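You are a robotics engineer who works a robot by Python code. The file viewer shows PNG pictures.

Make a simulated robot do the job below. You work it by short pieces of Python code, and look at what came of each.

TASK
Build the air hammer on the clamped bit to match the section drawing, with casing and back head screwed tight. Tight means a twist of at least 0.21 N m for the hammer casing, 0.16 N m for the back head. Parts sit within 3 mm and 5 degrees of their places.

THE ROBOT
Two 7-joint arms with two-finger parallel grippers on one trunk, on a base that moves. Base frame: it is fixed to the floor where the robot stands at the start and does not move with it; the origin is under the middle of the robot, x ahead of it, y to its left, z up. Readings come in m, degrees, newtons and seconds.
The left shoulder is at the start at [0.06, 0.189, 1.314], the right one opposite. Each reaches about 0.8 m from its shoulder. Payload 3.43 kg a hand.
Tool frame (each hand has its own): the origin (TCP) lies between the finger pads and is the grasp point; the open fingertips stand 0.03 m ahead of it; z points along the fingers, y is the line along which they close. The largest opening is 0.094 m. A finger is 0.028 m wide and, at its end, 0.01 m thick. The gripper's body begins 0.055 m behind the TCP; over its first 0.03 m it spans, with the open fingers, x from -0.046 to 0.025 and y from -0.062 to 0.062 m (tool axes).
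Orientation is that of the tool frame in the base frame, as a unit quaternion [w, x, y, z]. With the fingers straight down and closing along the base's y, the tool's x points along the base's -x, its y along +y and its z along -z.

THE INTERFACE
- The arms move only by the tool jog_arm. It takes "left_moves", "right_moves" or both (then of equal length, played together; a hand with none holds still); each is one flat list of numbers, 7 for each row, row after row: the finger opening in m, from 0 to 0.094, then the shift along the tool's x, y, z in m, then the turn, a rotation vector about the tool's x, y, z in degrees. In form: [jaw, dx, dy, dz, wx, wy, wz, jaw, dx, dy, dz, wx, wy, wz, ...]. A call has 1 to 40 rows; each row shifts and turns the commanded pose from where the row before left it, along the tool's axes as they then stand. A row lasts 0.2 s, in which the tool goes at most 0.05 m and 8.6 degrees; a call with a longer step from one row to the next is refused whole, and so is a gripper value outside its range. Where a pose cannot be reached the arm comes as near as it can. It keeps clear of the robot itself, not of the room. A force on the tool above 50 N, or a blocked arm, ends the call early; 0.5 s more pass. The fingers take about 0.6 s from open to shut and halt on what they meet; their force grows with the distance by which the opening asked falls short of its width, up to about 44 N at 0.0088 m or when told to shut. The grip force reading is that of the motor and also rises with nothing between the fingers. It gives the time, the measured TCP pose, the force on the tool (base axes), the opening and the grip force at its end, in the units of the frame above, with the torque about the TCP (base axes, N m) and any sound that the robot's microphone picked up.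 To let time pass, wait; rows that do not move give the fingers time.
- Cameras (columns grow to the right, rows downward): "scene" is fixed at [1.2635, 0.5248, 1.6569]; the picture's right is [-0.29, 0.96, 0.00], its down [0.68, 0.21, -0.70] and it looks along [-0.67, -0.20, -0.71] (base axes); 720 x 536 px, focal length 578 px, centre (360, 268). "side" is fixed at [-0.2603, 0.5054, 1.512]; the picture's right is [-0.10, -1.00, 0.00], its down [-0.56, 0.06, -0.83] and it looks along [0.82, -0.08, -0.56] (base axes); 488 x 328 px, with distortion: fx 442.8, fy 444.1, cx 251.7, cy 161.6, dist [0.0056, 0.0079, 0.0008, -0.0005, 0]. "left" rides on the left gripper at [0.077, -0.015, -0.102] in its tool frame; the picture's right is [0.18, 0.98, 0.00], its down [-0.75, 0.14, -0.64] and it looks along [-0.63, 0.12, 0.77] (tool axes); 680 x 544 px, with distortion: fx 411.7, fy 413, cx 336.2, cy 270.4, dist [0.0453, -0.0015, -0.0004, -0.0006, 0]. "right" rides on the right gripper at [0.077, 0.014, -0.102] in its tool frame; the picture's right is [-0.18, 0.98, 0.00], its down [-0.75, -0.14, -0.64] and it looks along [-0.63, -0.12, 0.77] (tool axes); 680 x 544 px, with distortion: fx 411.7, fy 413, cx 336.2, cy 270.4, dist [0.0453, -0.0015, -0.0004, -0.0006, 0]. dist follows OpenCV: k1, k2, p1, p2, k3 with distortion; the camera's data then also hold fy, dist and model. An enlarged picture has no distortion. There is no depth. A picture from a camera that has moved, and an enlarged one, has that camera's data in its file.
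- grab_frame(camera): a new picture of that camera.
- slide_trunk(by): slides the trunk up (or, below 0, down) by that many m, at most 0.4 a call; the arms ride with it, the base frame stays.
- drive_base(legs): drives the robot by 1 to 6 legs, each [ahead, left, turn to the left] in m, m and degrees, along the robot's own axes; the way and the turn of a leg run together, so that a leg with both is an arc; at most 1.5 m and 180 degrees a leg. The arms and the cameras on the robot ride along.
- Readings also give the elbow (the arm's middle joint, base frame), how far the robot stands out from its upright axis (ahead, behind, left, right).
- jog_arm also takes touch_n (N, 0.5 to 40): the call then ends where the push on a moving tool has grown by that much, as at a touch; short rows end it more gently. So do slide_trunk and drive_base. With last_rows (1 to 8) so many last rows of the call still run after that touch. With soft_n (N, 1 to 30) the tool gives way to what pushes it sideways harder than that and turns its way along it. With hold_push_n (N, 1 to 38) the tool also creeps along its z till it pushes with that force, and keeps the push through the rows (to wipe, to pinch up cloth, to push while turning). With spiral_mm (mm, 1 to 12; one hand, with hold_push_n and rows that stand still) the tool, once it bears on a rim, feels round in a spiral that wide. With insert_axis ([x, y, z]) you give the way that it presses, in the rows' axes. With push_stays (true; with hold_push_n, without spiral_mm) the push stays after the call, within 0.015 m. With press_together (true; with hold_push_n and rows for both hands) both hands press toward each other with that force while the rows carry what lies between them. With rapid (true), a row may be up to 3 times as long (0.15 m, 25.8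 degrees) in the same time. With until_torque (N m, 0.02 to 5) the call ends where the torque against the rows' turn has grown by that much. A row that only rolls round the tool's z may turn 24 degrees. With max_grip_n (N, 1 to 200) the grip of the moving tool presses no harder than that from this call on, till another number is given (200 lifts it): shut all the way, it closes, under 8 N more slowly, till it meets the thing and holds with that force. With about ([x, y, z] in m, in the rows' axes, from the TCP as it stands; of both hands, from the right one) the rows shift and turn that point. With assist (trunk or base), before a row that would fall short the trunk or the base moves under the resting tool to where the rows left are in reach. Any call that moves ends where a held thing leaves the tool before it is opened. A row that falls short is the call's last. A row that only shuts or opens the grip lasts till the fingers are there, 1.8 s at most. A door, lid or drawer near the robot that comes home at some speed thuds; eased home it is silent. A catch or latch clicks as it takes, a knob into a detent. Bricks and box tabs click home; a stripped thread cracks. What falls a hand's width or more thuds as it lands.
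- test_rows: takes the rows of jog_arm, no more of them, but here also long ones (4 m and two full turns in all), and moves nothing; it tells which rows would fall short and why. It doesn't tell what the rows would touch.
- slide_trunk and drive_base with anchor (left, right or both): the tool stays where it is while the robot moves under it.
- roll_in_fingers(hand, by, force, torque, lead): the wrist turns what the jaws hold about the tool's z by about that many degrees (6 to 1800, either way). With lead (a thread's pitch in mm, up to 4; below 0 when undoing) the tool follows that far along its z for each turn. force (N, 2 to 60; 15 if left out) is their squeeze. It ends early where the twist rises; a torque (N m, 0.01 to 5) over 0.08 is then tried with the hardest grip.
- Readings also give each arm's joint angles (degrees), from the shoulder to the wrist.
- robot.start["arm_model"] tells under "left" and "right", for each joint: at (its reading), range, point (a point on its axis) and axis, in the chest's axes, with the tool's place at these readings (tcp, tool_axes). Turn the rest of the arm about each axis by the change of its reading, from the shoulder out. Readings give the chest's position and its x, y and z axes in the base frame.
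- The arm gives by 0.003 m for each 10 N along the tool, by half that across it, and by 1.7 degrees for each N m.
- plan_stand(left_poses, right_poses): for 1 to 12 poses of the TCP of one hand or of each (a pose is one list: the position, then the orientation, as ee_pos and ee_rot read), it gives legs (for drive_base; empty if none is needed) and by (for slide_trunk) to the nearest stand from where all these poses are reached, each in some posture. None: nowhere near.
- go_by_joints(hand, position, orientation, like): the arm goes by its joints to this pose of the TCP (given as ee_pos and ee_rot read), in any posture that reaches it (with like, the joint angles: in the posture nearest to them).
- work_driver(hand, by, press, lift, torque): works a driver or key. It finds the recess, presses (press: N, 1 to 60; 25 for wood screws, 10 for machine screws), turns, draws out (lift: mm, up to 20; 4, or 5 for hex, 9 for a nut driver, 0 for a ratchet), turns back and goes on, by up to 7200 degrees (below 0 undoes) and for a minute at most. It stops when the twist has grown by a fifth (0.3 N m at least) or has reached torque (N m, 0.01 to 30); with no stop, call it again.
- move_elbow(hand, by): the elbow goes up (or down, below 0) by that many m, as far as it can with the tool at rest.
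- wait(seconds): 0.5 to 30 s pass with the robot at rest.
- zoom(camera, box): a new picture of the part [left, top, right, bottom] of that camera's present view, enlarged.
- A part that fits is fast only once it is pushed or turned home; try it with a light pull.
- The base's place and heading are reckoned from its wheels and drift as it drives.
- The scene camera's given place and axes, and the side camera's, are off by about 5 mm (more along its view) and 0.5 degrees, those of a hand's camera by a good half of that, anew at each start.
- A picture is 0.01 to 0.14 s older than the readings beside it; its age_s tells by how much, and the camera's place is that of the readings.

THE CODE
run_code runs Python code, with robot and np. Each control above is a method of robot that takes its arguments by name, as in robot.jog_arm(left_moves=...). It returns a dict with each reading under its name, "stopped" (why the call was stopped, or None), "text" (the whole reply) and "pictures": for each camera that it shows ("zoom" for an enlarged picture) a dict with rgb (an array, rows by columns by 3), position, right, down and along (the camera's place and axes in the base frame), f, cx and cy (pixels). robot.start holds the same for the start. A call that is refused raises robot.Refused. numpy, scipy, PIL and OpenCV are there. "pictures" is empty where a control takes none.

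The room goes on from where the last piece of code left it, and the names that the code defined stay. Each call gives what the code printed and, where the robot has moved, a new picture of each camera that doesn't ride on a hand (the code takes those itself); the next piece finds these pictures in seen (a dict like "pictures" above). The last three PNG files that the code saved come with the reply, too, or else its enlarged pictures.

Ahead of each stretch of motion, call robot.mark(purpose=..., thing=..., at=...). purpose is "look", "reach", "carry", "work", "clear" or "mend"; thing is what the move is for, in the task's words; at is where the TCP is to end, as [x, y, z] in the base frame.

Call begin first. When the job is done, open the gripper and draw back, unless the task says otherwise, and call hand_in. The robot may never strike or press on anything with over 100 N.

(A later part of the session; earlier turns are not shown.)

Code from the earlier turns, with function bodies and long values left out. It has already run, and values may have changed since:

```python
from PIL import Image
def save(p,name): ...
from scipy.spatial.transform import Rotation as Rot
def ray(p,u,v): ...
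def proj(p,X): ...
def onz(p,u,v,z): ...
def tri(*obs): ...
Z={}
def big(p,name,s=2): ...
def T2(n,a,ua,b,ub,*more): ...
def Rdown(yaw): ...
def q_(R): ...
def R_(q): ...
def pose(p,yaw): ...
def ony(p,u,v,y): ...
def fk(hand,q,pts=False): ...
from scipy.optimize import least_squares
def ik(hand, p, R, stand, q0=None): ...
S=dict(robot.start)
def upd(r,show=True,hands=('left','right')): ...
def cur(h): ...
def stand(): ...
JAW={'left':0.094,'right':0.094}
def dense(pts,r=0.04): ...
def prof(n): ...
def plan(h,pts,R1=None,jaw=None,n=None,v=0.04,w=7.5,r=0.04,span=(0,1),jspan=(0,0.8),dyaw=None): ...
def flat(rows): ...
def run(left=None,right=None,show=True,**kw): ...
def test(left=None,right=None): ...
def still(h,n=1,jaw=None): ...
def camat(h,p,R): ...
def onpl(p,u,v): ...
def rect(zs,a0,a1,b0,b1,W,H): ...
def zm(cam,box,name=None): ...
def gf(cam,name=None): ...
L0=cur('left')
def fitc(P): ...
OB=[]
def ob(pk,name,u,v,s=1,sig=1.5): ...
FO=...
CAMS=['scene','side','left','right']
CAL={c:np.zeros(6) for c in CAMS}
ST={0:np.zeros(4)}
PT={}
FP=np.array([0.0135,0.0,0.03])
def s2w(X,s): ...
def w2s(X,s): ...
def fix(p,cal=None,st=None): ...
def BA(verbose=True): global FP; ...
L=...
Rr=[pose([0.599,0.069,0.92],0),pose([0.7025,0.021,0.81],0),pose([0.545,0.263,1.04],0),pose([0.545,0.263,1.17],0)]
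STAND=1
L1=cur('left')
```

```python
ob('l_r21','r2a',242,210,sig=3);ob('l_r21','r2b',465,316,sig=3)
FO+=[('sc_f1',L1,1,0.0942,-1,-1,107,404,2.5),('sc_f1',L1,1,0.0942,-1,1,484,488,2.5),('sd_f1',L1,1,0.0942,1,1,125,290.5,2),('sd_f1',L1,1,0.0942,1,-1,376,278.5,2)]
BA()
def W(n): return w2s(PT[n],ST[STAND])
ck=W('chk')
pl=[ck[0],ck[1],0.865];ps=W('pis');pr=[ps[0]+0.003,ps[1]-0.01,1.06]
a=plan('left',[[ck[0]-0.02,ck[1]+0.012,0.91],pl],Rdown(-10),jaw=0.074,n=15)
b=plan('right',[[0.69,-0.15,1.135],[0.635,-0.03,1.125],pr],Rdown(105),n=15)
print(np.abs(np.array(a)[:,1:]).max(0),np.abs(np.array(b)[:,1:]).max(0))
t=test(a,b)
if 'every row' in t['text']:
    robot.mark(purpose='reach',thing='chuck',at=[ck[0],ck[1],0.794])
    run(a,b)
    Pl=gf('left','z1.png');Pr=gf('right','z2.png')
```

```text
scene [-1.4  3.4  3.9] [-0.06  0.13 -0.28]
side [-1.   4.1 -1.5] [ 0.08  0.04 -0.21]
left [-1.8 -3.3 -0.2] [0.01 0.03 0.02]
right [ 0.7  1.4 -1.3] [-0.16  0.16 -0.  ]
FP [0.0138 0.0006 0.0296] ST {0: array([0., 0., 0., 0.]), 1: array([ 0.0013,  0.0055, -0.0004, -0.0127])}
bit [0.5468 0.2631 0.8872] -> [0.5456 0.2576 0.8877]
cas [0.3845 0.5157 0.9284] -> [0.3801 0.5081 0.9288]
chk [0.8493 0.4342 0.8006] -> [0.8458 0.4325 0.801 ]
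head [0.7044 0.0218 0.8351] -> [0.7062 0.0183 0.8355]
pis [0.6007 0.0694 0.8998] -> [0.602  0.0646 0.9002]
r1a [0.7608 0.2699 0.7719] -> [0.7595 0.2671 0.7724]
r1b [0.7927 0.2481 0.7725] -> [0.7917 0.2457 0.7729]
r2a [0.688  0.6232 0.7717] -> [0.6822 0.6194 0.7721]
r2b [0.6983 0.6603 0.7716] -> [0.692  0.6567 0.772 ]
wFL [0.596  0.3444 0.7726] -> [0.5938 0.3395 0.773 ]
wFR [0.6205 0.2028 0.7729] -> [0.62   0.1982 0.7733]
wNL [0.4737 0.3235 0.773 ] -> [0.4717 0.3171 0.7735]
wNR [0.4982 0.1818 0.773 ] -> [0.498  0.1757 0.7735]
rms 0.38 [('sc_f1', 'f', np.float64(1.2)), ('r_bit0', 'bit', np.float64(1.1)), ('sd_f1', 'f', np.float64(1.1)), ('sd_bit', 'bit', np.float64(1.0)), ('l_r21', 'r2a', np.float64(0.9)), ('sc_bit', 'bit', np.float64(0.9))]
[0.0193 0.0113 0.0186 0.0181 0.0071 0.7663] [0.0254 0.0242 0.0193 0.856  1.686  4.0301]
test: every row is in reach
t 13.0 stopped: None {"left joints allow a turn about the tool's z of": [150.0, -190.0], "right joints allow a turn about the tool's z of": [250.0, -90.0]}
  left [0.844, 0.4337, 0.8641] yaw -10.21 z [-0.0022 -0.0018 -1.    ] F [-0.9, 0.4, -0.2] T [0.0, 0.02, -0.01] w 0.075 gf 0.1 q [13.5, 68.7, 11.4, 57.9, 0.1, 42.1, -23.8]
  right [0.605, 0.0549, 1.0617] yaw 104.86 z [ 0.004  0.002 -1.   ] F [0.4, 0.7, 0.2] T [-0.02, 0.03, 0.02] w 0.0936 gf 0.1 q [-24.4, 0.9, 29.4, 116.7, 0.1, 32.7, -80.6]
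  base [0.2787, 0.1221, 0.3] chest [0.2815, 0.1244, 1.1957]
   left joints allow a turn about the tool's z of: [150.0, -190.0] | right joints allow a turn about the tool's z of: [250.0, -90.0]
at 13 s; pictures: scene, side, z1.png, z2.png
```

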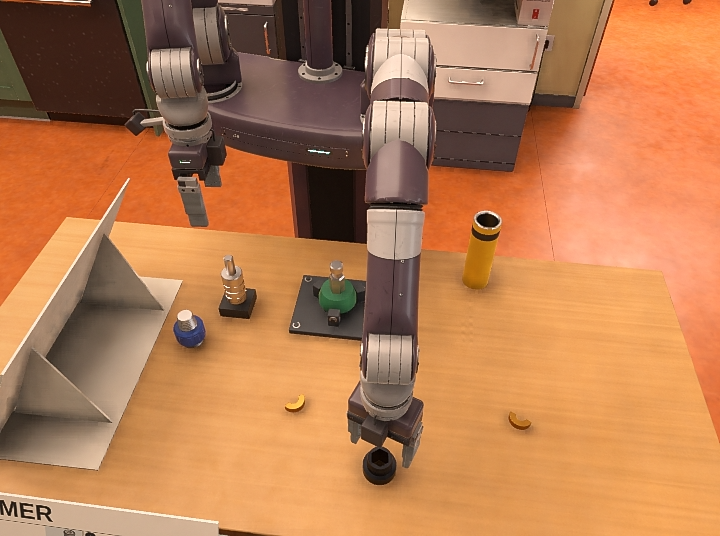

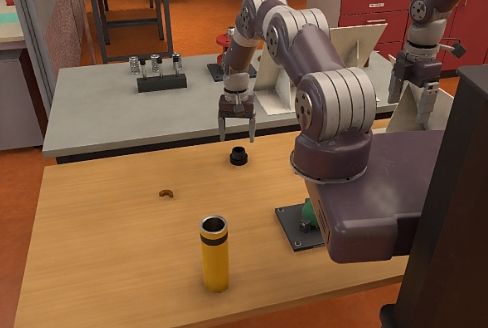

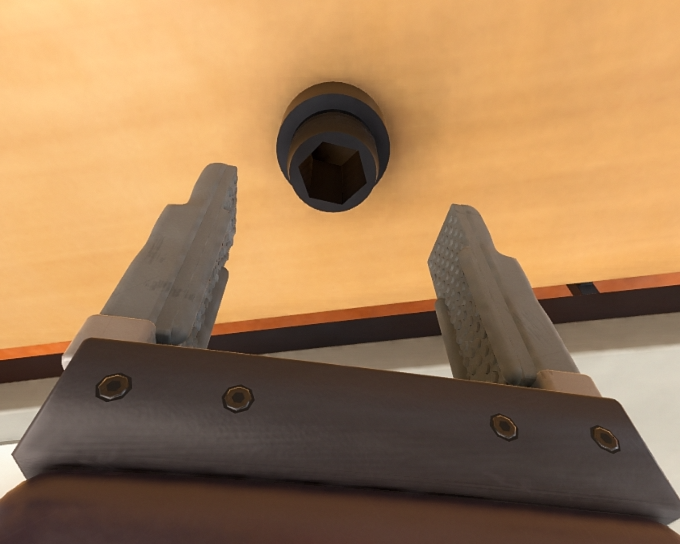

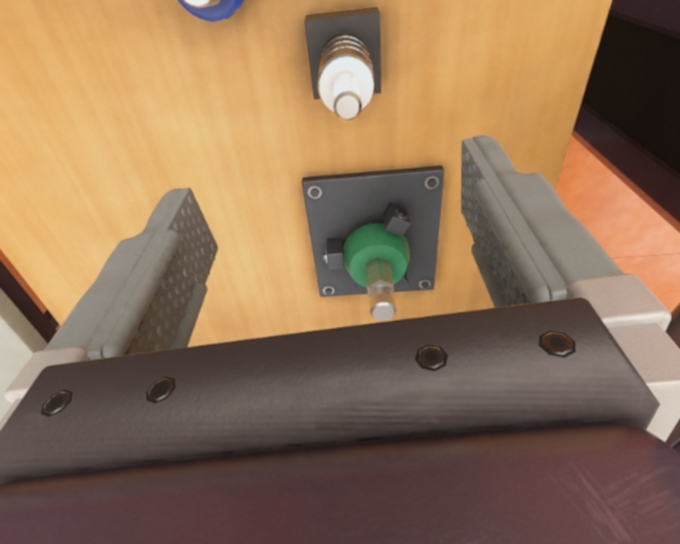

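```python
def gam(p,name,g=0.6): Image.fromarray((255*(p['rgb']/255.)**g).astype(np.uint8)).save(name)
R1=cur('right');L2=cur('left')
Z['l_chk1']=zm('left',[250,78,420,216]);gam(Z['l_chk1'],'z1.png')
Z['r_bit1']=zm('right',[308,212,448,324]);Z['r_pl1']=zm('right',[300,160,450,280])
Z['r_pis1']=zm('right',[290,32,404,124]);Z['r_fa1']=zm('right',[120,170,250,300]);Z['r_fb1']=zm('right',[420,120,550,250])
Image.fromarray(np.hstack([Z['r_bit1']['rgb'],Z['r_pl1']['rgb']])).save('z2.png')
Z['sc_rf1']=zm('scene',[140,150,260,240])
Image.fromarray(np.hstack([Z['r_pis1']['rgb'][:536],Z['sc_rf1']['rgb']])).save('z3.png')
```

```text
at 13 s; pictures: z1.png, z2.png, z3.png
```

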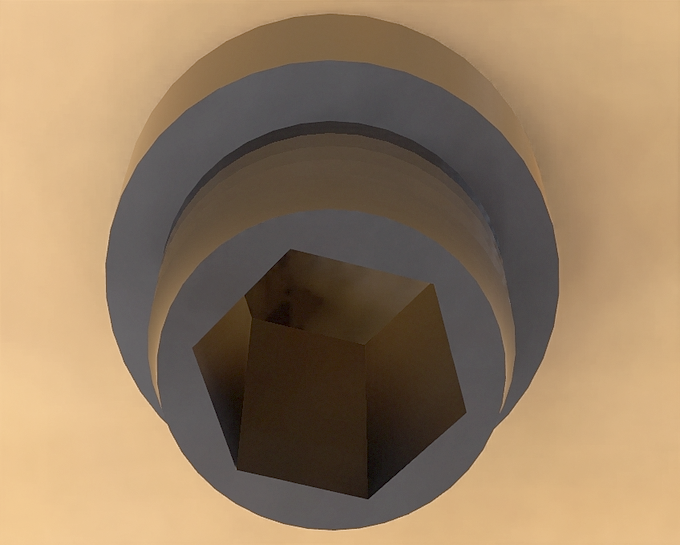

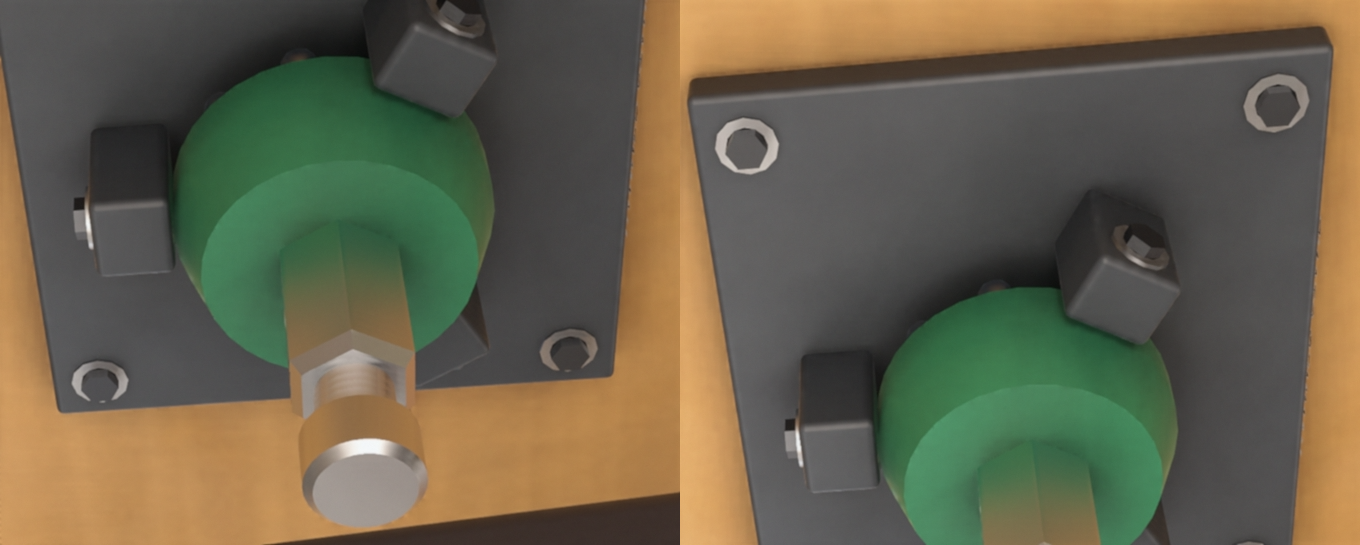

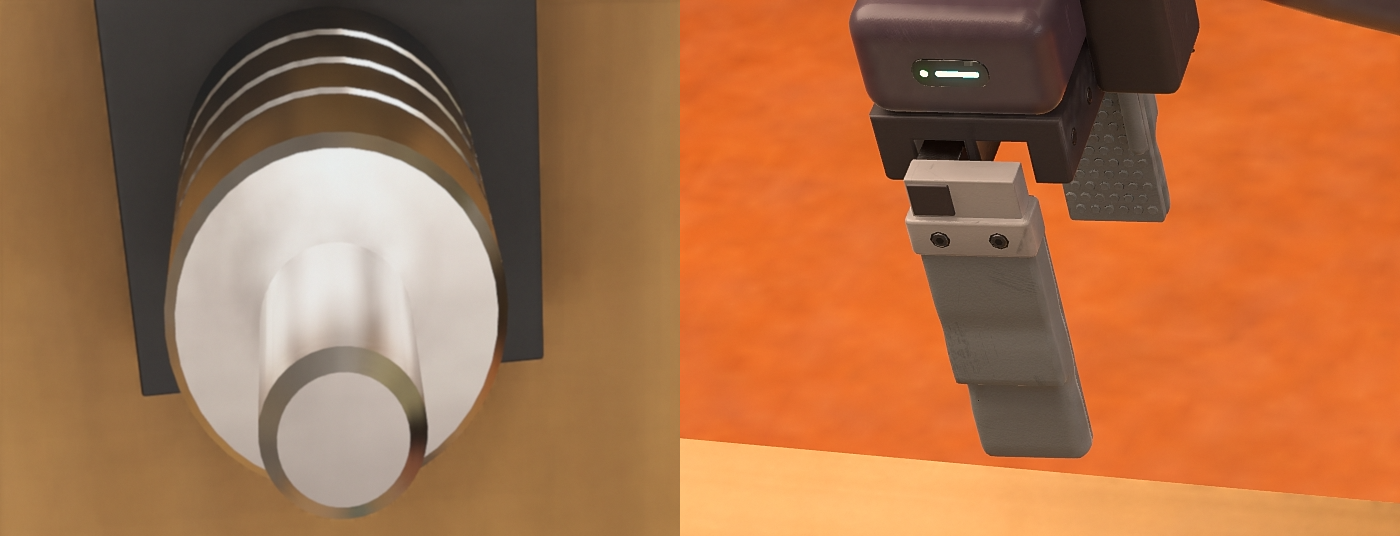

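```python
Image.fromarray(np.hstack([Z['r_fa1']['rgb'],Z['r_fb1']['rgb']])).save('z1.png')
for pk,sy in [('r_fa1',-1),('r_fb1',1)]:
    print(pk,[proj(fix(Z[pk]),s2w(R1[0]+R1[1].apply([sx*FP[0],sy*(0.0468+FP[1]),FP[2]]),ST[1])) for sx in(1,-1)])
```

```text
r_fa1 [array([[410.0676,  73.5723]]), array([[520.054 , 325.0509]])]
r_fb1 [array([[277.2402,  90.4101]]), array([[269.5465, 381.0234]])]
at 13 s; pictures: z1.png
```

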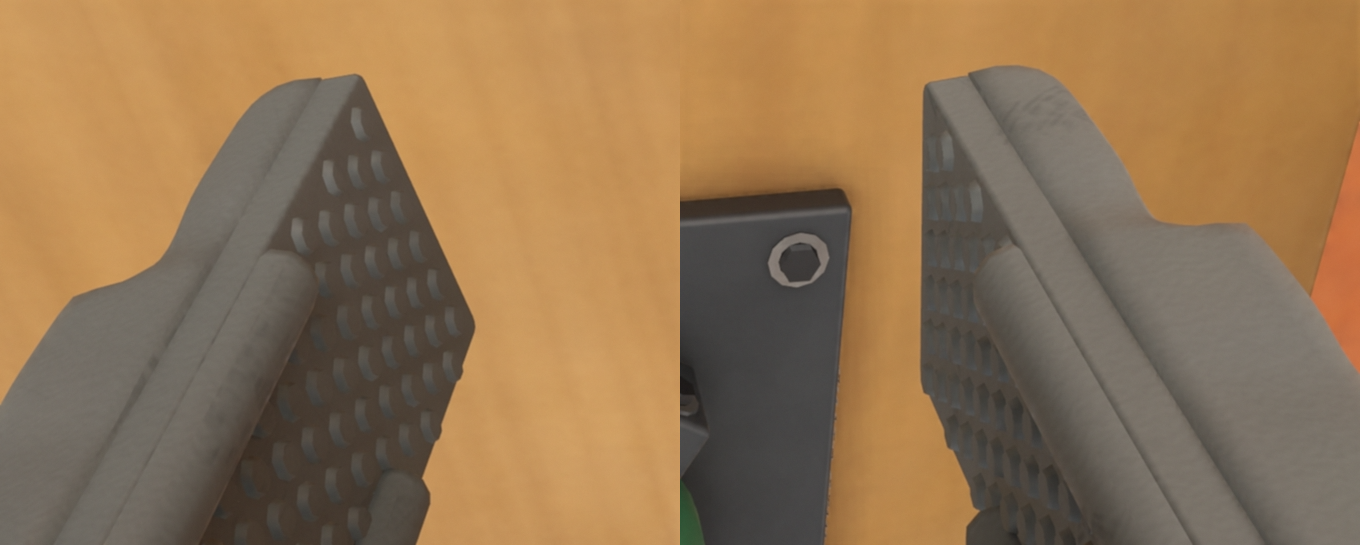

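```python
def hexc(v):
    v=[np.r_[a,1.] for a in v];l=[np.cross(v[i],v[i+3]) for i in range(3)]
    P=[np.cross(l[i],l[(i+1)%3]) for i in range(3)];return np.mean([p[:2]/p[2] for p in P],0)
HV=[(290.5,249),(432,283),(466,411),(369,499),(237,469),(193,347.5)]
ob('l_chk1','chk',*hexc(HV),sig=4)
ob('r_bit1','bit',365.5,490,sig=2);ob('r_bit1','wFL',100,382.5,sig=2);ob('r_bit1','wNL',569,350.5,sig=2)
ob('r_pl1','wFR',67,146,sig=2);ob('r_pl1','wNR',596,103,sig=2);ob('r_pis1','pis',343.5,438,sig=3)
FO+=[('r_fa1',R1,1,0.0936,1,-1,360,73,6),('r_fa1',R1,1,0.0936,-1,-1,476,327,6),('r_fb1',R1,1,0.0936,1,1,243,84,6),('r_fb1',R1,1,0.0936,-1,1,240,385,8),
     ('sc_rf1',R1,1,0.0936,1,1,391,220,3),('sc_rf1',R1,1,0.0936,-1,1,487,222,3)]
BA()
def odo(p):
    q=fix(p);s=ST[STAND];q['position']=w2s(q['position'],s)
    for k in('right','down','along'): q[k]=Rot.from_euler('z',-s[3]).apply(q[k])
    return q
hv=np.array([onz(odo(Z['l_chk1']),*uv,W('chk')[2]) for uv in HV]);c=hv.mean(0);d=hv-c;print(c,np.linalg.norm(d,axis=1),np.degrees(np.arctan2(d[:,1],d[:,0]))%60)
# bit hex angle from its vertical edges
bt=W('bit')
def edge_fit(obs):
    def f(x):
        r=[]
        for pk,u,v in obs:
            o,d=ray(odo(Z[pk]),u,v);n=np.array([-d[1],d[0]]);n/=np.linalg.norm(n)
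            a=np.radians(x[0]+60*np.arange(6));V=bt[:2]+x[1]*np.c_[np.cos(a),np.sin(a)]
            vis=((V-bt[:2])@d[:2])/np.linalg.norm(d[:2])<0.004
            e=(V[vis]-o[:2])@n;r.append(e[np.argmin(abs(e))]*1000)
        return r
    s=least_squares(f,[41.5,0.0147],x_scale=[1,0.001]);print(s.x,np.round(s.fun,2))
edge_fit([('sc_bit',332,200),('sc_bit',378,200),('sc_bit',406,180),('sc_bit',314,170),('sd_bit',240,115),('sd_bit',264.5,115),('sd_bit',218,110),('r_bit1',346,280),('r_bit1',285,310),('r_bit1',406,300)])
```

```text
scene [-2.4  3.1  5.9] [-0.02  0.19 -0.19]
side [-2.   3.8 -0.4] [ 0.08  0.13 -0.13]
left [-1.7 -3.2 -0.2] [ 0.01 -0.04  0.06]
right [4.3 1.2 1.1] [-0.15  0.1  -0.01]
FP [0.0138 0.0005 0.0292] ST {0: array([0., 0., 0., 0.]), 1: array([ 0.0047,  0.0036, -0.0003, -0.0025])}
bit [0.546  0.263  0.8879] -> [0.5413 0.2594 0.8882]
cas [0.3845 0.5154 0.929 ] -> [0.3792 0.5114 0.9293]
chk [0.8483 0.4332 0.8016] -> [0.8433 0.4304 0.8019]
head [0.7027 0.0217 0.836 ] -> [0.6987 0.0185 0.8362]
pis [0.5989 0.0694 0.9004] -> [0.5948 0.0659 0.9006]
r1a [0.7596 0.2693 0.7729] -> [0.755  0.2662 0.7732]
r1b [0.7914 0.2475 0.7735] -> [0.7868 0.2445 0.7738]
r2a [0.6877 0.6222 0.7726] -> [0.6821 0.6189 0.7729]
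r2b [0.6978 0.6592 0.7725] -> [0.6922 0.656  0.7728]
wFL [0.5953 0.3441 0.7739] -> [0.5904 0.3407 0.7741]
wFR [0.6192 0.2026 0.7739] -> [0.6147 0.1992 0.7742]
wNL [0.4733 0.3234 0.774 ] -> [0.4685 0.3196 0.7743]
wNR [0.4975 0.1819 0.7742] -> [0.4931 0.1782 0.7745]
rms 0.47 [('sd_f1', 'f', np.float64(1.3)), ('r_bit0', 'bit', np.float64(1.3)), ('sc_f1', 'f', np.float64(1.2)), ('l_r21', 'r2a', np.float64(1.1)), ('sd_bit', 'wNR', np.float64(1.0)), ('sc_bit', 'bit', np.float64(1.0))]
[0.8434 0.4304 0.8019] [0.015  0.015  0.0149 0.0151 0.015  0.0149] [16.154  16.8063 16.3964 16.4316 16.2516 16.1192]
[40.8817  0.0149] [-0.01 -0.04 -0.15 -0.26  0.06  0.23  0.25 -0.34  0.02  0.13]
at 13 s; pictures: none, as the robot has not moved
```

```python
SV=[(367,110),(443.5,152),(446,235),(369,276),(293,234),(292,151)]
a=np.array([onz(odo(Z['sc_chk']),*uv,W('chk')[2]) for uv in SV]);print(np.linalg.norm(a-a.mean(0),axis=1))
Z['sc_chk1']=zm('scene',[319,421,439,511])
im=(255*(Z['sc_chk1']['rgb']/255.)**0.6).astype(np.uint8)[140:400,230:490]
Image.fromarray(im).resize((1040,1040),Image.BICUBIC).save('z1.png')
print((proj(odo(Z['sc_chk1']),a)-[230,140])*4)
print({k:v for k,v in Z['l_chk1'].items() if k in('f','cx','cy','fy')},{k:v for k,v in Z['sc_chk'].items() if k in('f','cx','cy','fy')})
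for z in [0.784,0.779]:
    print(z,fitc([onz(odo(Z['l_chk1']),*uv,z) for uv in [(106,265),(559,265),(332,60),(140,160),(523,160),(140,385),(528,385)]]),fitc([onz(odo(Z['sc_chk']),*uv,z) for uv in [(215,250),(516,255),(365,397),(260,357),(470,358),(250,160),(482,163)]]))
print([np.linalg.norm(onz(odo(Z[k]),*u,W('r2a')[2])-onz(odo(Z[k]),*v,W('r2a')[2])) for k,u,v in [('l_r21',(242,210),(465,316)),('l_r20',(299,265),(423,310)),('sc_r2',(274,192),(464,288))]])
```

```text
[0.0155 0.0154 0.0154 0.0153 0.0153 0.0153]
[[538.4392  90.0531]
 [742.4595 202.0547]
 [749.1232 423.3998]
 [543.7653 532.7436]
 [341.0782 420.7417]
 [338.4153 199.3965]]
{'f': 1650.8, 'cx': 344.6, 'cy': 761.6} {'f': 5160.3, 'cx': 190.3, 'cy': -1500.8}
0.784 (array([0.8417, 0.4304]), np.float64(0.025670060578378763), np.float64(0.00011722697513791291)) (array([0.8453, 0.4309]), np.float64(0.026691660622877568), np.float64(0.0003926693928041798))
0.779 (array([0.844 , 0.4304]), np.float64(0.026389029329513675), np.float64(0.00012051027600157305)) (array([0.8429, 0.4304]), np.float64(0.026845632300000827), np.float64(0.0003949345184482561))
[np.float64(0.03816945763510946), np.float64(0.03834928318917628), np.float64(0.03820269850920176)]
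at 13 s; pictures: z1.png
```

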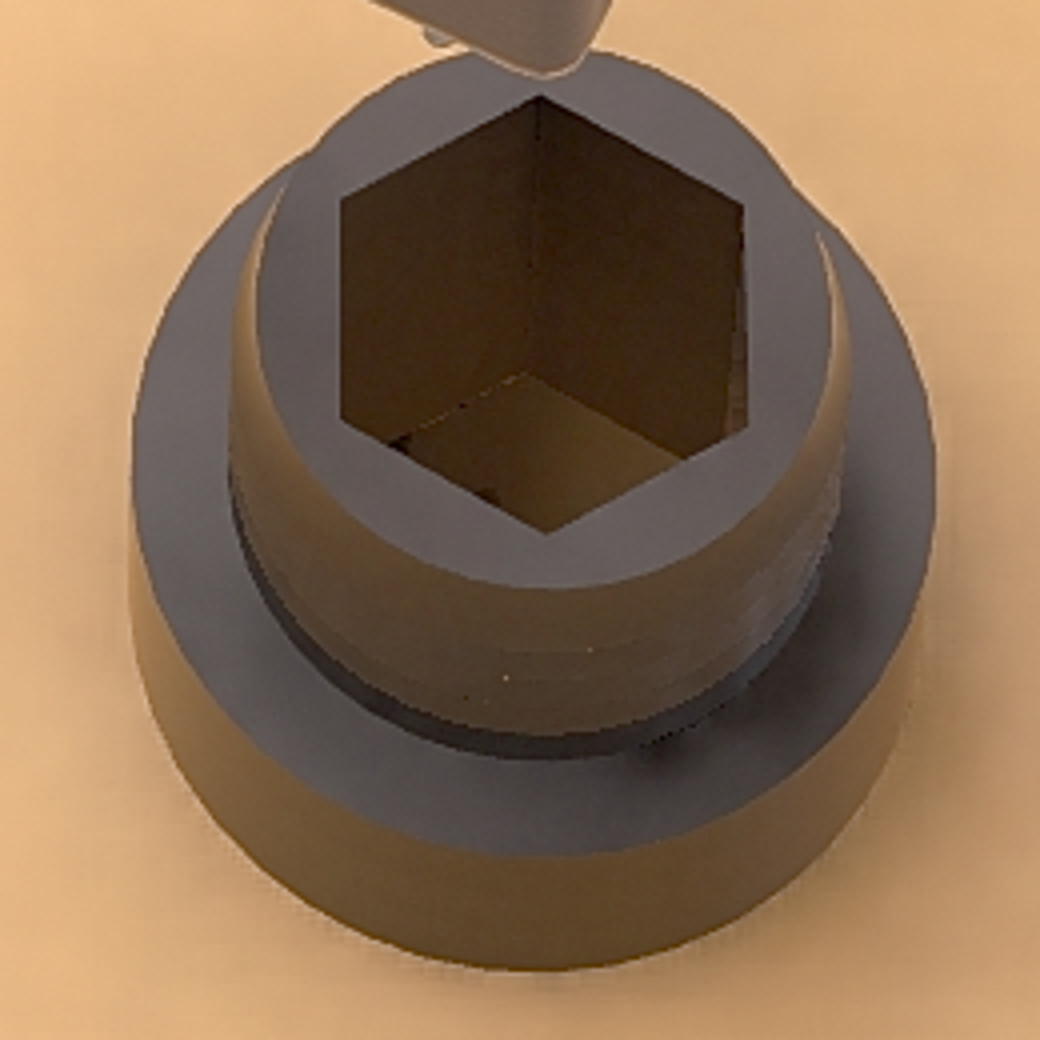

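```python
p=[0.8437,0.4304,0.796]
a=plan('left',[p],Rdown(-10),jaw=0.068,v=0.02)
run(a+still('left',1,0.0)+still('left',2,0.0),max_grip_n=25)
Pl=gf('left','z1.png')
Z['l_chk2']=zm('left',[250,160,470,360]);gam(Z['l_chk2'],'z2.png')
Z['sd_f2']=zm('side',[198,120,280,175]);big(Z['sd_f2'],'z3.png');L3=cur('left')
```

```text
t 15.9 stopped: None {'left_mean force': [-0.71, -0.1, 0.54], 'right_mean force': [0.21, -0.17, 0.12], "left joints allow a turn about the tool's z of": [150.0, -190.0]}
  left [0.8437, 0.4305, 0.7969] yaw -9.98 z [ 0.0025  0.0058 -1.    ] F [-0.1, 0.1, 1.3] T [0.04, 0.0, -0.02] w 0.0538 gf 21.8 q [13.0, 80.3, 10.3, 49.2, -0.6, 39.8, -22.7]
  base [0.2787, 0.1221, 0.3] chest [0.2814, 0.1243, 1.1957]
   left_mean force: [-0.71, -0.1, 0.54] | right_mean force: [0.21, -0.17, 0.12] | left joints allow a turn about the tool's z of: [150.0, -190.0]
at 16 s; pictures: scene, side, z1.png, z2.png, z3.png
```

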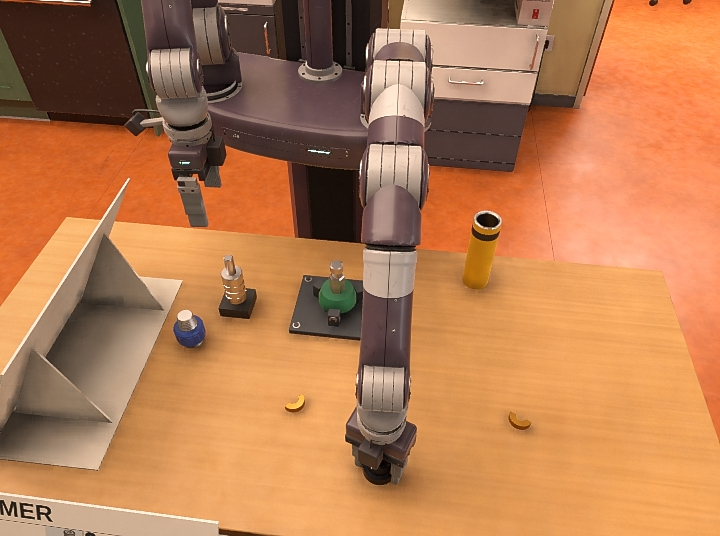

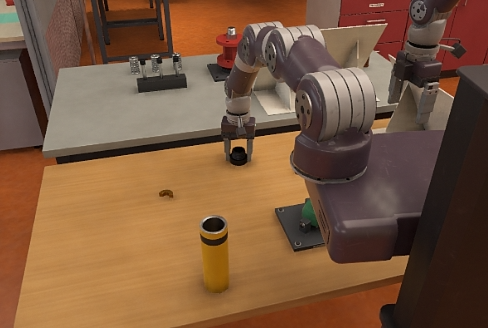

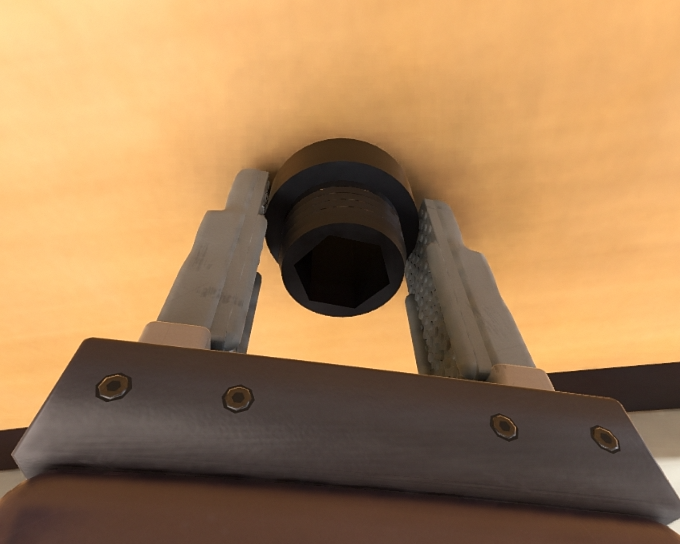

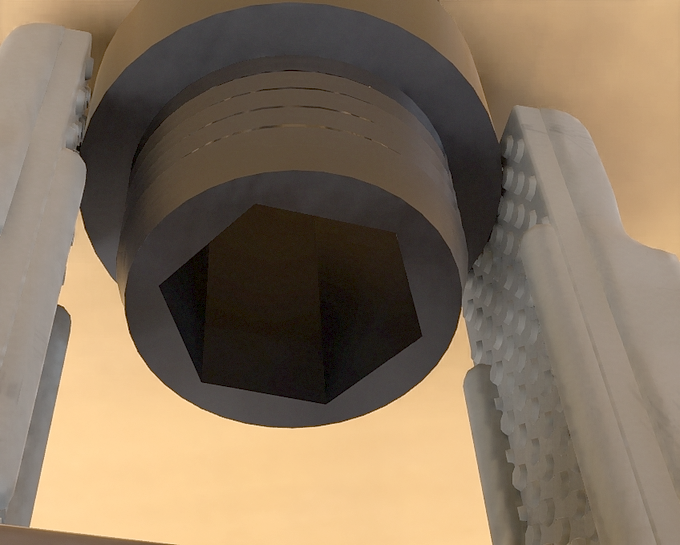

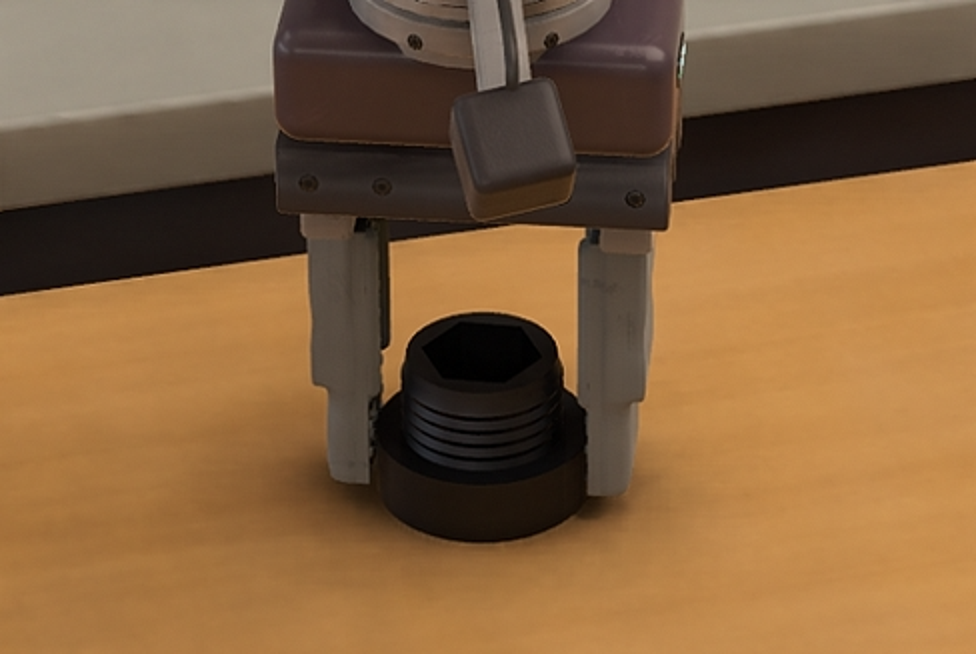

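```python
HV2=[(255,203.5),(396,233),(422,336),(326,404),(201,381.5),(159,286.5)]
for z in [0.802,0.800,0.798]:
    hv=np.array([onz(odo(Z['l_chk2']),*uv,z) for uv in HV2]);c=hv.mean(0);d=hv-c;ang=np.degrees(np.arctan2(d[:,1],d[:,0]))%60
    print(c,np.linalg.norm(d,axis=1).mean(),ang.mean(),L3[1].inv().apply(c-L3[0]))
    hv=np.array([onz(odo(Z['l_chk1']),*uv,z) for uv in HV]);c=hv.mean(0);print('   ',c,np.linalg.norm(hv-c,axis=1).mean())
bt=W('bit');Rz=lambda a:Rot.from_euler('z',a,degrees=True)
Rc=Rz(40.9-ang.mean())*L3[1]
p=[bt[0],bt[1],0.94]
a=plan('left',[L3[0]+[-0.005,0,0.06],[0.63,0.31,0.955],p],Rc,r=0.05)
t=test(a)
if 'every row' in t['text']:
    robot.mark(purpose='carry',thing='chuck',at=[bt[0],bt[1],0.857])
    run(a)
    Pl=gf('left','z1.png');Pr=gf('right','z2.png');Z['sc_a']=zm('scene',[277,215,397,305]);gam(Z['sc_a'],'z3.png')
```

```text
[0.8424 0.4303 0.802 ] 0.014778737439677168 16.03118886654318 [ 0.0012 -0.0004 -0.0051]
    [0.8434 0.4304 0.802 ] 0.014976536636727477
[0.8441 0.4304 0.8   ] 0.0150972525701812 16.031188866543207 [-0.0004 -0.     -0.0031]
    [0.8444 0.4304 0.8   ] 0.015163136891522355
[0.8458 0.4305 0.798 ] 0.015415767700685234 16.031188866543193 [-0.0021  0.0003 -0.0011]
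    [0.8454 0.4304 0.798 ] 0.01534973714631722
test: every row is in reach
t 17.8 stopped: stopped in row 6 (left hand): the held thing left the tool; the commanded pose is now the measured one {"left joints allow a turn about the tool's z of": [160.0, -180.0], 'stopped in row 6 (left hand)': 'the held thing left the tool; the commanded pose is now the measured one'}
  left [0.7329, 0.3706, 0.9067] yaw 1.03 z [ 0.0019  0.008  -1.    ] F [-0.2, -0.8, -0.6] T [-0.02, -0.01, -0.02] w 0.0282 gf 0.1 q [8.1, 39.4, 27.2, 91.3, -1.3, 21.9, -6.0]
  base [0.2787, 0.1221, 0.3] chest [0.2816, 0.1244, 1.1957]
   left joints allow a turn about the tool's z of: [160.0, -180.0] | stopped in row 6 (left hand): the held thing left the tool; the commanded pose is now the measured one
at 18 s; pictures: scene, side, z1.png, z2.png, z3.png
```

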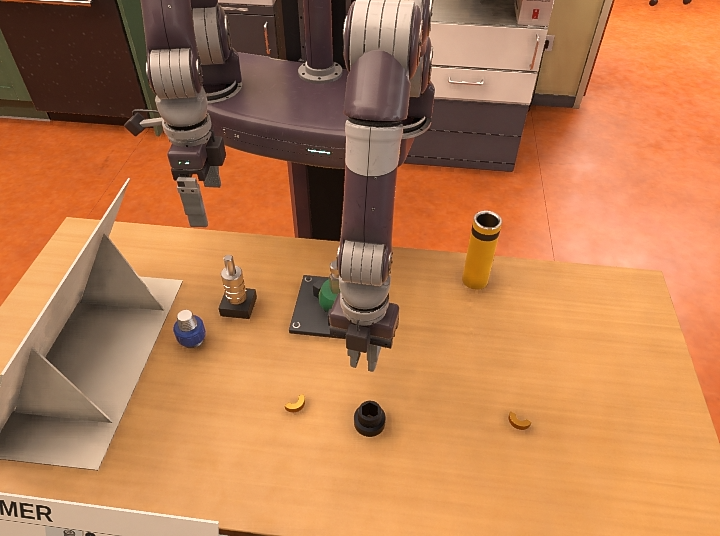

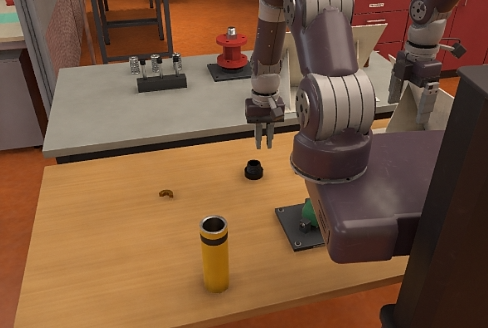

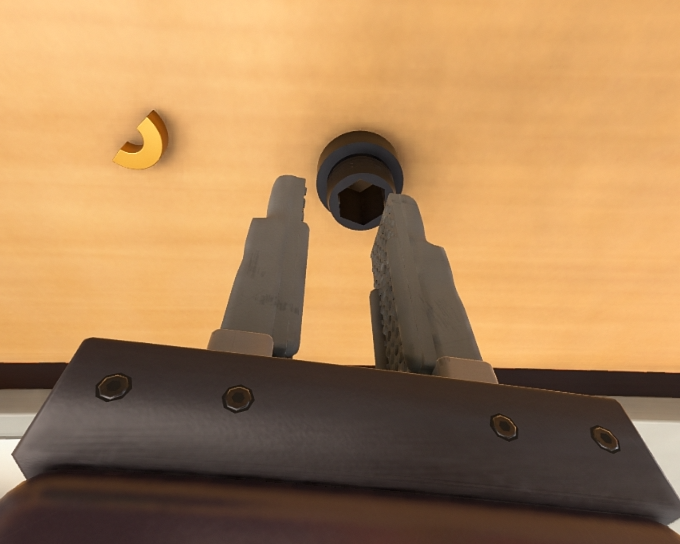

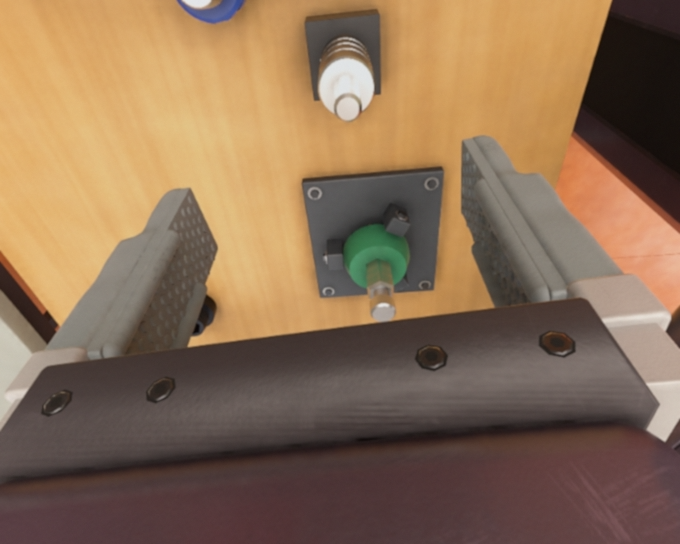

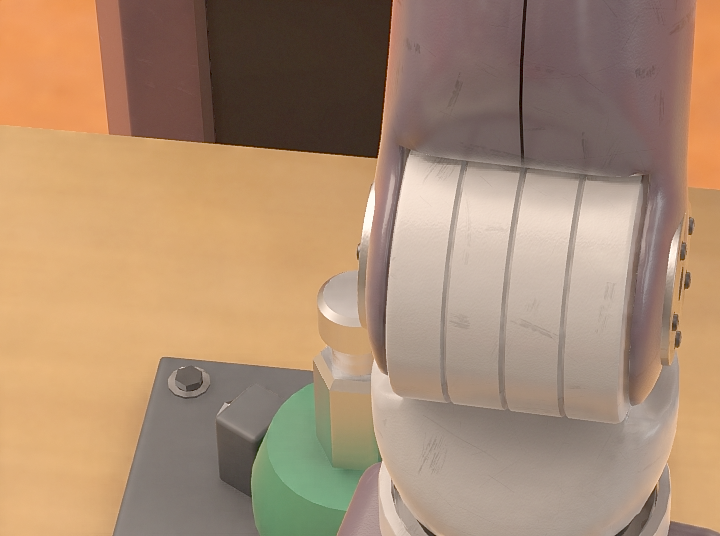

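```python
print(S['text'])
print(np.round(a,4))
Z['l_chk3']=zm('left',[295,125,430,235]);gam(Z['l_chk3'],'z1.png')
Z['l_r13']=zm('left',[85,95,199,186],'z2.png')
Z['sc_chk3']=zm('scene',[275,350,395,440]);gam(Z['sc_chk3'],'z3.png');L4=cur('left')
```

```text
time_s: 17.8
left_ee_pos: [0.7329, 0.3706, 0.9067]
left_ee_rot: [0.001, -0.009, 1.0, 0.004]
left_force: [-0.2, -0.8, -0.6]
left_ft_torque: [-0.02, -0.01, -0.02]
left_grip_width: 0.0282
left_grip_force: 0.1
left_joint angles: [8.1, 39.4, 27.2, 91.3, -1.3, 21.9, -6.0]
left_elbow: [0.5955, 0.3505, 1.3506]
right_ee_pos: [0.6067, 0.055, 1.0613]
right_ee_rot: [-0.001, 0.793, -0.609, -0.001]
right_force: [0.2, -0.4, -0.2]
right_ft_torque: [0.0, 0.02, 0.04]
right_grip_width: 0.0936
right_grip_force: 0.1
right_joint angles: [-24.2, 1.2, 29.4, 116.4, 0.1, 32.8, -80.8]
right_elbow: [0.4456, -0.0188, 1.4757]
left joints allow a turn about the tool's z of: [160.0, -180.0]
trunk travel left (down, up): [-0.769, 0.221]
robot x, y, heading: [0.2787, 0.1221, 0.3]
stands out: [0.499, 0.254, 0.295, 0.275]
chest position: [0.2816, 0.1244, 1.1957]
chest axes: [[1.0, 0.0017, -0.0018], [-0.0017, 1.0, -0.0007], [0.0018, 0.0007, 1.0]]
stopped in row 6 (left hand): the held thing left the tool; the commanded pose is now the measured one
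[[ 0.      0.0012 -0.0001 -0.0147 -0.0013  0.0055 -0.8882]
 [ 0.      0.0044 -0.0019 -0.0289 -0.0026  0.0109 -1.7763]
 [ 0.      0.0208 -0.0149 -0.0259 -0.0033  0.0137 -2.2204]
 [ 0.      0.0275 -0.0191 -0.0155 -0.0033  0.0137 -2.2204]
 [ 0.      0.0287 -0.0185 -0.0141 -0.0033  0.0137 -2.2204]
 [ 0.      0.0294 -0.0174 -0.0141 -0.0033  0.0137 -2.2204]
 [ 0.      0.0301 -0.0162 -0.0141 -0.0033  0.0137 -2.2204]
 [ 0.      0.0307 -0.015  -0.014  -0.0033  0.0137 -2.2204]
 [ 0.      0.0324 -0.0143 -0.01   -0.0033  0.0137 -2.2204]
 [ 0.      0.0342 -0.0135 -0.0026 -0.0033  0.0137 -2.2204]
 [ 0.      0.0346 -0.0121  0.0041 -0.0033  0.0137 -2.2204]
 [ 0.      0.0233 -0.0072  0.0035 -0.0022  0.0091 -1.4803]
 [ 0.      0.0117 -0.0033  0.0018 -0.0011  0.0046 -0.7401]]
at 19 s; pictures: z1.png, z2.png, z3.png
```

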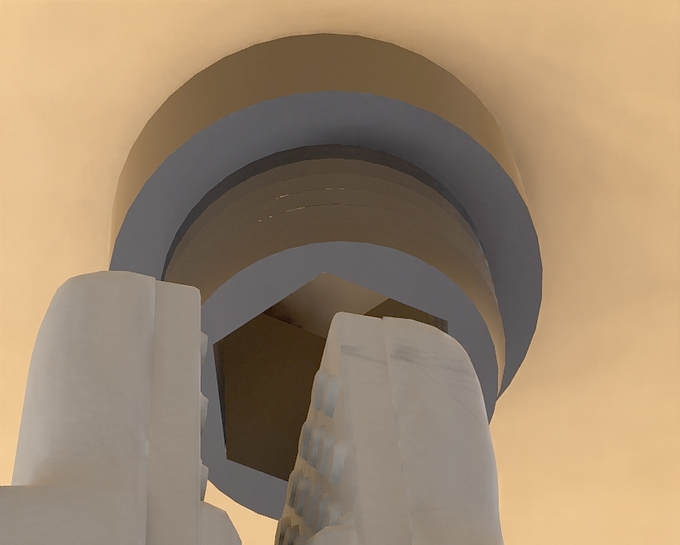

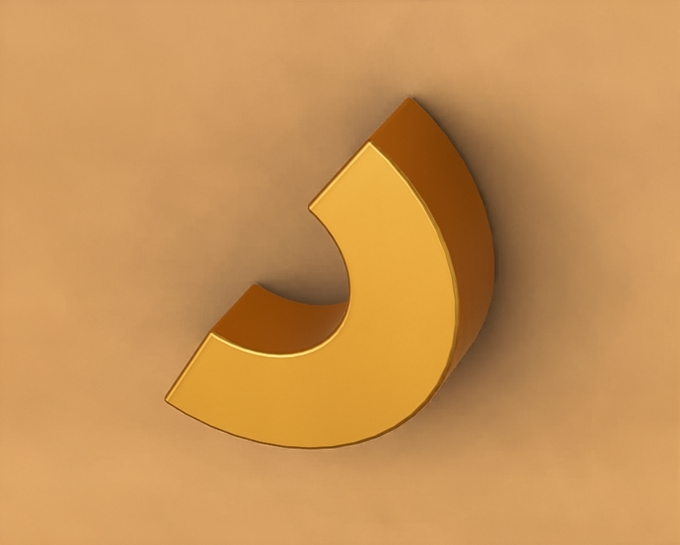

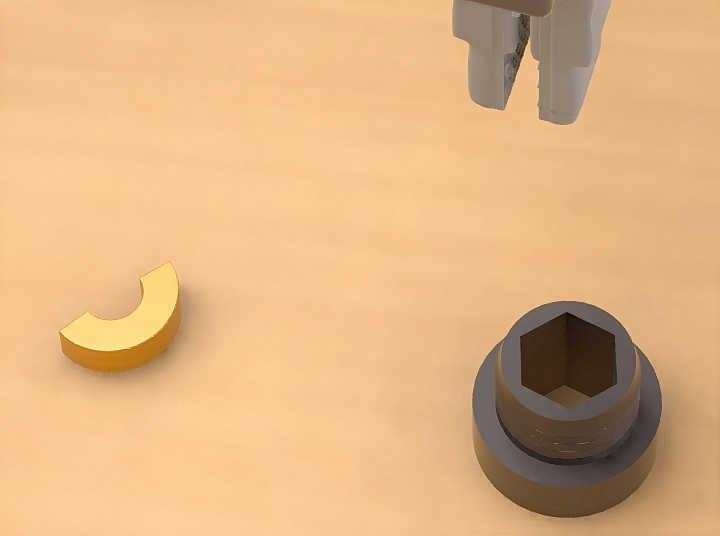

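```python
NU={}
def pkey(t): return tuple(np.round(t[0],4))
def fix(p,cal=None,st=None,nu=None):
    cal=CAL if cal is None else cal;st=ST if st is None else st;nu=NU if nu is None else nu
    x=cal[p['cam']];M=np.array([p['right'],p['down'],p['along']]).T
    q={k:v for k,v in p.items()};pos=p['position']+M@x[:3];M=M@Rot.from_rotvec(x[3:]).as_matrix()
    if p['cam'] in('left','right'):
        n=nu.get(pkey(p['tool']),np.zeros(6));Rn=Rot.from_rotvec(n[3:]).as_matrix()
        pos=Rn@(pos-p['tool'][0])+p['tool'][0]+n[:3];M=Rn@M
        s=st[p['stand']];pos=s2w(pos,s);M=Rot.from_euler('z',s[3]).as_matrix()@M
    q['position']=pos;q['right'],q['down'],q['along']=M.T;return q
def BA(verbose=True):
    global FP
    names=sorted({o[1] for o in OB});sts=sorted({Z[o[0]]['stand'] for o in OB if Z[o[0]]['cam'] in('left','right')}|{f[2] for f in FO}|{0})[1:]
    ks=sorted({pkey(Z[o[0]]['tool']) for o in OB if 'tool' in Z[o[0]]}|{pkey(f[1]) for f in FO})
    for n in names:
        if n not in PT: PT[n]=tri(*[(fix(Z[o[0]]),o[2],o[3]) for o in OB if o[1]==n])[0]
    x0=np.r_[np.concatenate([CAL[c] for c in CAMS]),FP,np.concatenate([PT[n] for n in names]),np.concatenate([ST.get(s,np.zeros(4)) for s in sts]),np.concatenate([NU.get(k,np.zeros(6)) for k in ks])]
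    def un(x):
        cal={c:x[6*i:6*i+6] for i,c in enumerate(CAMS)};fp=x[24:27];pt={n:x[27+3*i:30+3*i] for i,n in enumerate(names)}
        k=27+3*len(names);st={0:np.zeros(4),**{s:x[k+4*i:k+4*i+4] for i,s in enumerate(sts)}};k+=4*len(sts)
        return cal,fp,pt,st,{s:x[k+6*i:k+6*i+6] for i,s in enumerate(ks)}
    def f(x):
        cal,fp,pt,st,nu=un(x);r=[];C={}
        for pk in {o[0] for o in OB}|{o[0] for o in FO}: C[pk]=fix(Z[pk],cal,st,nu)
        def pj(c,X):
            d=X-c['position'];z=d@c['along'];return np.array([c['cx']+c['f']*(d@c['right'])/z,c['cy']+c['f']*(d@c['down'])/z])
        for pk,n,u,v,sig in OB: r+=list((pj(C[pk],pt[n])-[u,v])/sig)
        for pk,(p,R),s,w,sx,sy,u,v,sig in FO:
            n=nu[pkey((p,R))]
            X=s2w(p+n[:3]+(Rot.from_rotvec(n[3:])*R).apply([sx*fp[0],sy*(w/2+fp[1]),fp[2]]),st[s]);r+=list((pj(C[pk],X)-[u,v])/sig)
        for c in CAMS:
            k=1 if c in('scene','side') else 0.55;r+=list(cal[c][:3]/(np.array([0.004,0.004,0.007])*k))+list(cal[c][3:]/np.radians(0.4*k))
        r+=list((fp-[0.0135,0,0.03])/[0.002,0.002,0.001])
        for s in sts: r+=list(st[s]/[0.01,0.01,0.001,0.02])
        for k in ks: r+=list(nu[k][:3]/0.0005)+list(nu[k][3:]/0.0012)
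        return np.array(r)
    s=least_squares(f,x0,x_scale=0.001,loss='soft_l1',f_scale=2,max_nfev=12);cal,FP,pt,st,nu=un(s.x);CAL.update(cal);PT.update(pt);ST.update(st);NU.update(nu)
    if verbose:
        for c in CAMS: print(c,(CAL[c][:3]*1000).round(1),np.degrees(CAL[c][3:]).round(2))
        print('FP',FP,'ST',ST);print([(NU[k][:3]*1000).round(1).tolist() for k in ks])
        for n in names:
            if not n.startswith('_'): print(n,W(n))
        e=np.linalg.norm(s.fun[:2*(len(OB)+len(FO))].reshape(-1,2),axis=1);print('rms',e.mean().round(2),[((OB+FO)[i][0],(OB+FO)[i][1] if i<len(OB) else 'f',float(e[i].round(1))) for i in np.argsort(-e)[:6]])
SV1=[(540,95),(744,205),(748,426),(546,535),(341,418),(341,200)]
SV1=[(u/4+230-0.375,v/4+140-0.375) for u,v in SV1]
A_=np.array([onz(odo(Z['sc_chk1']),*uv,0.801) for uv in SV1])
for i,uv in enumerate(HV):
    j=np.argmin(np.linalg.norm(A_-onz(odo(Z['l_chk1']),*uv,0.801),axis=1));ob('l_chk1','_h%d'%i,*uv,sig=1.5);ob('sc_chk1','_h%d'%i,*SV1[j],sig=0.7)
ob('l_r13','r1a',370,140,sig=3);ob('l_r13','r1b',163,400,sig=3)
SV3=[(567,311),(615,335),(616,384),(570,409),(522,385),(520,336)]
ob('sc_chk3','_k0',*SV3[0],sig=1);ob('l_chk3','_k0',327,271,sig=2);ob('sc_chk3','_k5',*SV3[5],sig=1);ob('l_chk3','_k5',213,344,sig=2);ob('sc_chk3','_k4',*SV3[4],sig=1);ob('l_chk3','_k4',227,459,sig=2);ob('sc_chk3','_k1',*SV3[1],sig=1);ob('l_chk3','_k1',447,321,sig=2)
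BA()
z=np.mean([W(n)[2] for n in ['_k0','_k1','_k4','_k5']])
hv=np.array([onz(odo(Z['sc_chk3']),*uv,z) for uv in SV3]);c=hv.mean(0);d=hv-c;print(c,np.linalg.norm(d,axis=1),np.degrees(np.arctan2(d[:,1],d[:,0]))%60)
hv=np.array([onz(odo(Z['l_chk3']),*uv,z) for uv in [(447,321),(327,271),(213,344),(227,459)]]);c=(hv[0]+hv[3])/2;d=hv-c;print(c,np.linalg.norm(d,axis=1),np.degrees(np.arctan2(d[:,1],d[:,0]))%60)
# table height from the ring's lower corner
def zat(p,u,v,xy):
    o,d=ray(p,u,v);t=((np.array(xy[:2])-o[:2])@d[:2])/(d[:2]@d[:2]);return o+d*t
print(zat(odo(Z['l_r13']),412,96,W('r1a')),zat(odo(Z['l_r21']),238,176,W('r2a')))
print(zat(odo(Z['l_chk1']),364,345,W('_h3')),W('_h3'))
```

```text
scene [-1.8  3.1  6. ] [-0.02  0.17 -0.2 ]
side [-1.8  3.3 -1.7] [ 0.02  0.12 -0.13]
left [-1.7 -3.1 -1. ] [ 0.06 -0.06  0.06]
right [4.2 1.3 0.8] [-0.1   0.12 -0.03]
FP [0.0139 0.0006 0.0294] ST {0: array([0., 0., 0., 0.]), 1: array([ 0.004 ,  0.0035, -0.0001, -0.0024])}
[[-0.0, 0.0, 0.0], [0.0, -0.1, 0.1], [0.3, 0.0, -0.2], [0.1, 0.3, -0.1], [-0.1, -0.5, 0.1], [-0.2, 0.2, 0.1]]
bit [0.5414 0.2594 0.8876]
cas [0.3794 0.5116 0.9288]
chk [0.8434 0.4305 0.8009]
head [0.6989 0.0183 0.8354]
pis [0.595  0.0658 0.9   ]
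r1a [0.7556 0.2668 0.7726]
r1b [0.7869 0.2444 0.7727]
r2a [0.6823 0.6192 0.7722]
r2b [0.6924 0.6563 0.7721]
wFL [0.5905 0.3407 0.7733]
wFR [0.6149 0.1991 0.7733]
wNL [0.4685 0.3196 0.7735]
wNR [0.4931 0.178  0.7737]
rms 0.44 [('sd_f1', 'f', 1.4), ('r_bit0', 'bit', 1.4), ('sd_bit', 'wNR', 1.0), ('sd_chk', 'r1a', 1.0), ('sd_bit', 'bit', 1.0), ('sc_chk1', '_h1', 1.0)]
[0.7686 0.3925 0.8015] [0.0155 0.0154 0.0152 0.0153 0.0152 0.0154] [17.6926 17.8298 17.0367 18.0255 18.5679 17.9521]
[0.7686 0.3925 0.8015] [0.0153 0.0154 0.0153 0.0153] [18.0249 16.8042 17.4319 18.0249]
[0.7557 0.2669 0.7606] [0.6821 0.6198 0.7597]
[0.8582 0.4346 0.7619] [0.8582 0.4349 0.8009]
at 19 s; pictures: none, as the robot has not moved
```

```python
p=np.array([0.7686,0.3925,0.7925])
robot.mark(purpose='mend',thing='chuck',at=p.tolist())
JAW['left']=0.07
a=plan('left',[p+[0,0,0.065],p],Rdown(-5),jaw=0.07,v=0.02,r=0.025,span=(0,0.6))
print(len(a))
run(a+still('left',1,0.0)+still('left',2,0.0),max_grip_n=200)
Pl=gf('left','z1.png')
Z['l_chk4']=zm('left',[230,135,470,345]);gam(Z['l_chk4'],'z2.png')
Z['sd_f4']=zm('side',[213,132,295,187]);big(Z['sd_f4'],'z3.png');L5=cur('left')
```

```text
9
t 21.9 stopped: None {'left_mean force': [-0.27, -0.14, 0.45], 'right_mean force': [0.14, -0.03, 0.22], "left joints allow a turn about the tool's z of": [150.0, -180.0]}
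  left [0.7681, 0.3925, 0.7944] yaw -4.81 z [ 0.0002  0.004  -1.    ] F [-0.3, -0.5, -0.2] T [0.1, 0.01, 0.01] w 0.0534 gf 43.4 q [10.5, 63.6, 24.4, 70.4, -0.4, 21.4, -15.0]
  base [0.2787, 0.1221, 0.3] chest [0.2814, 0.1242, 1.1957]
   left_mean force: [-0.27, -0.14, 0.45] | right_mean force: [0.14, -0.03, 0.22] | left joints allow a turn about the tool's z of: [150.0, -180.0]
at 22 s; pictures: scene, side, z1.png, z2.png, z3.png
```

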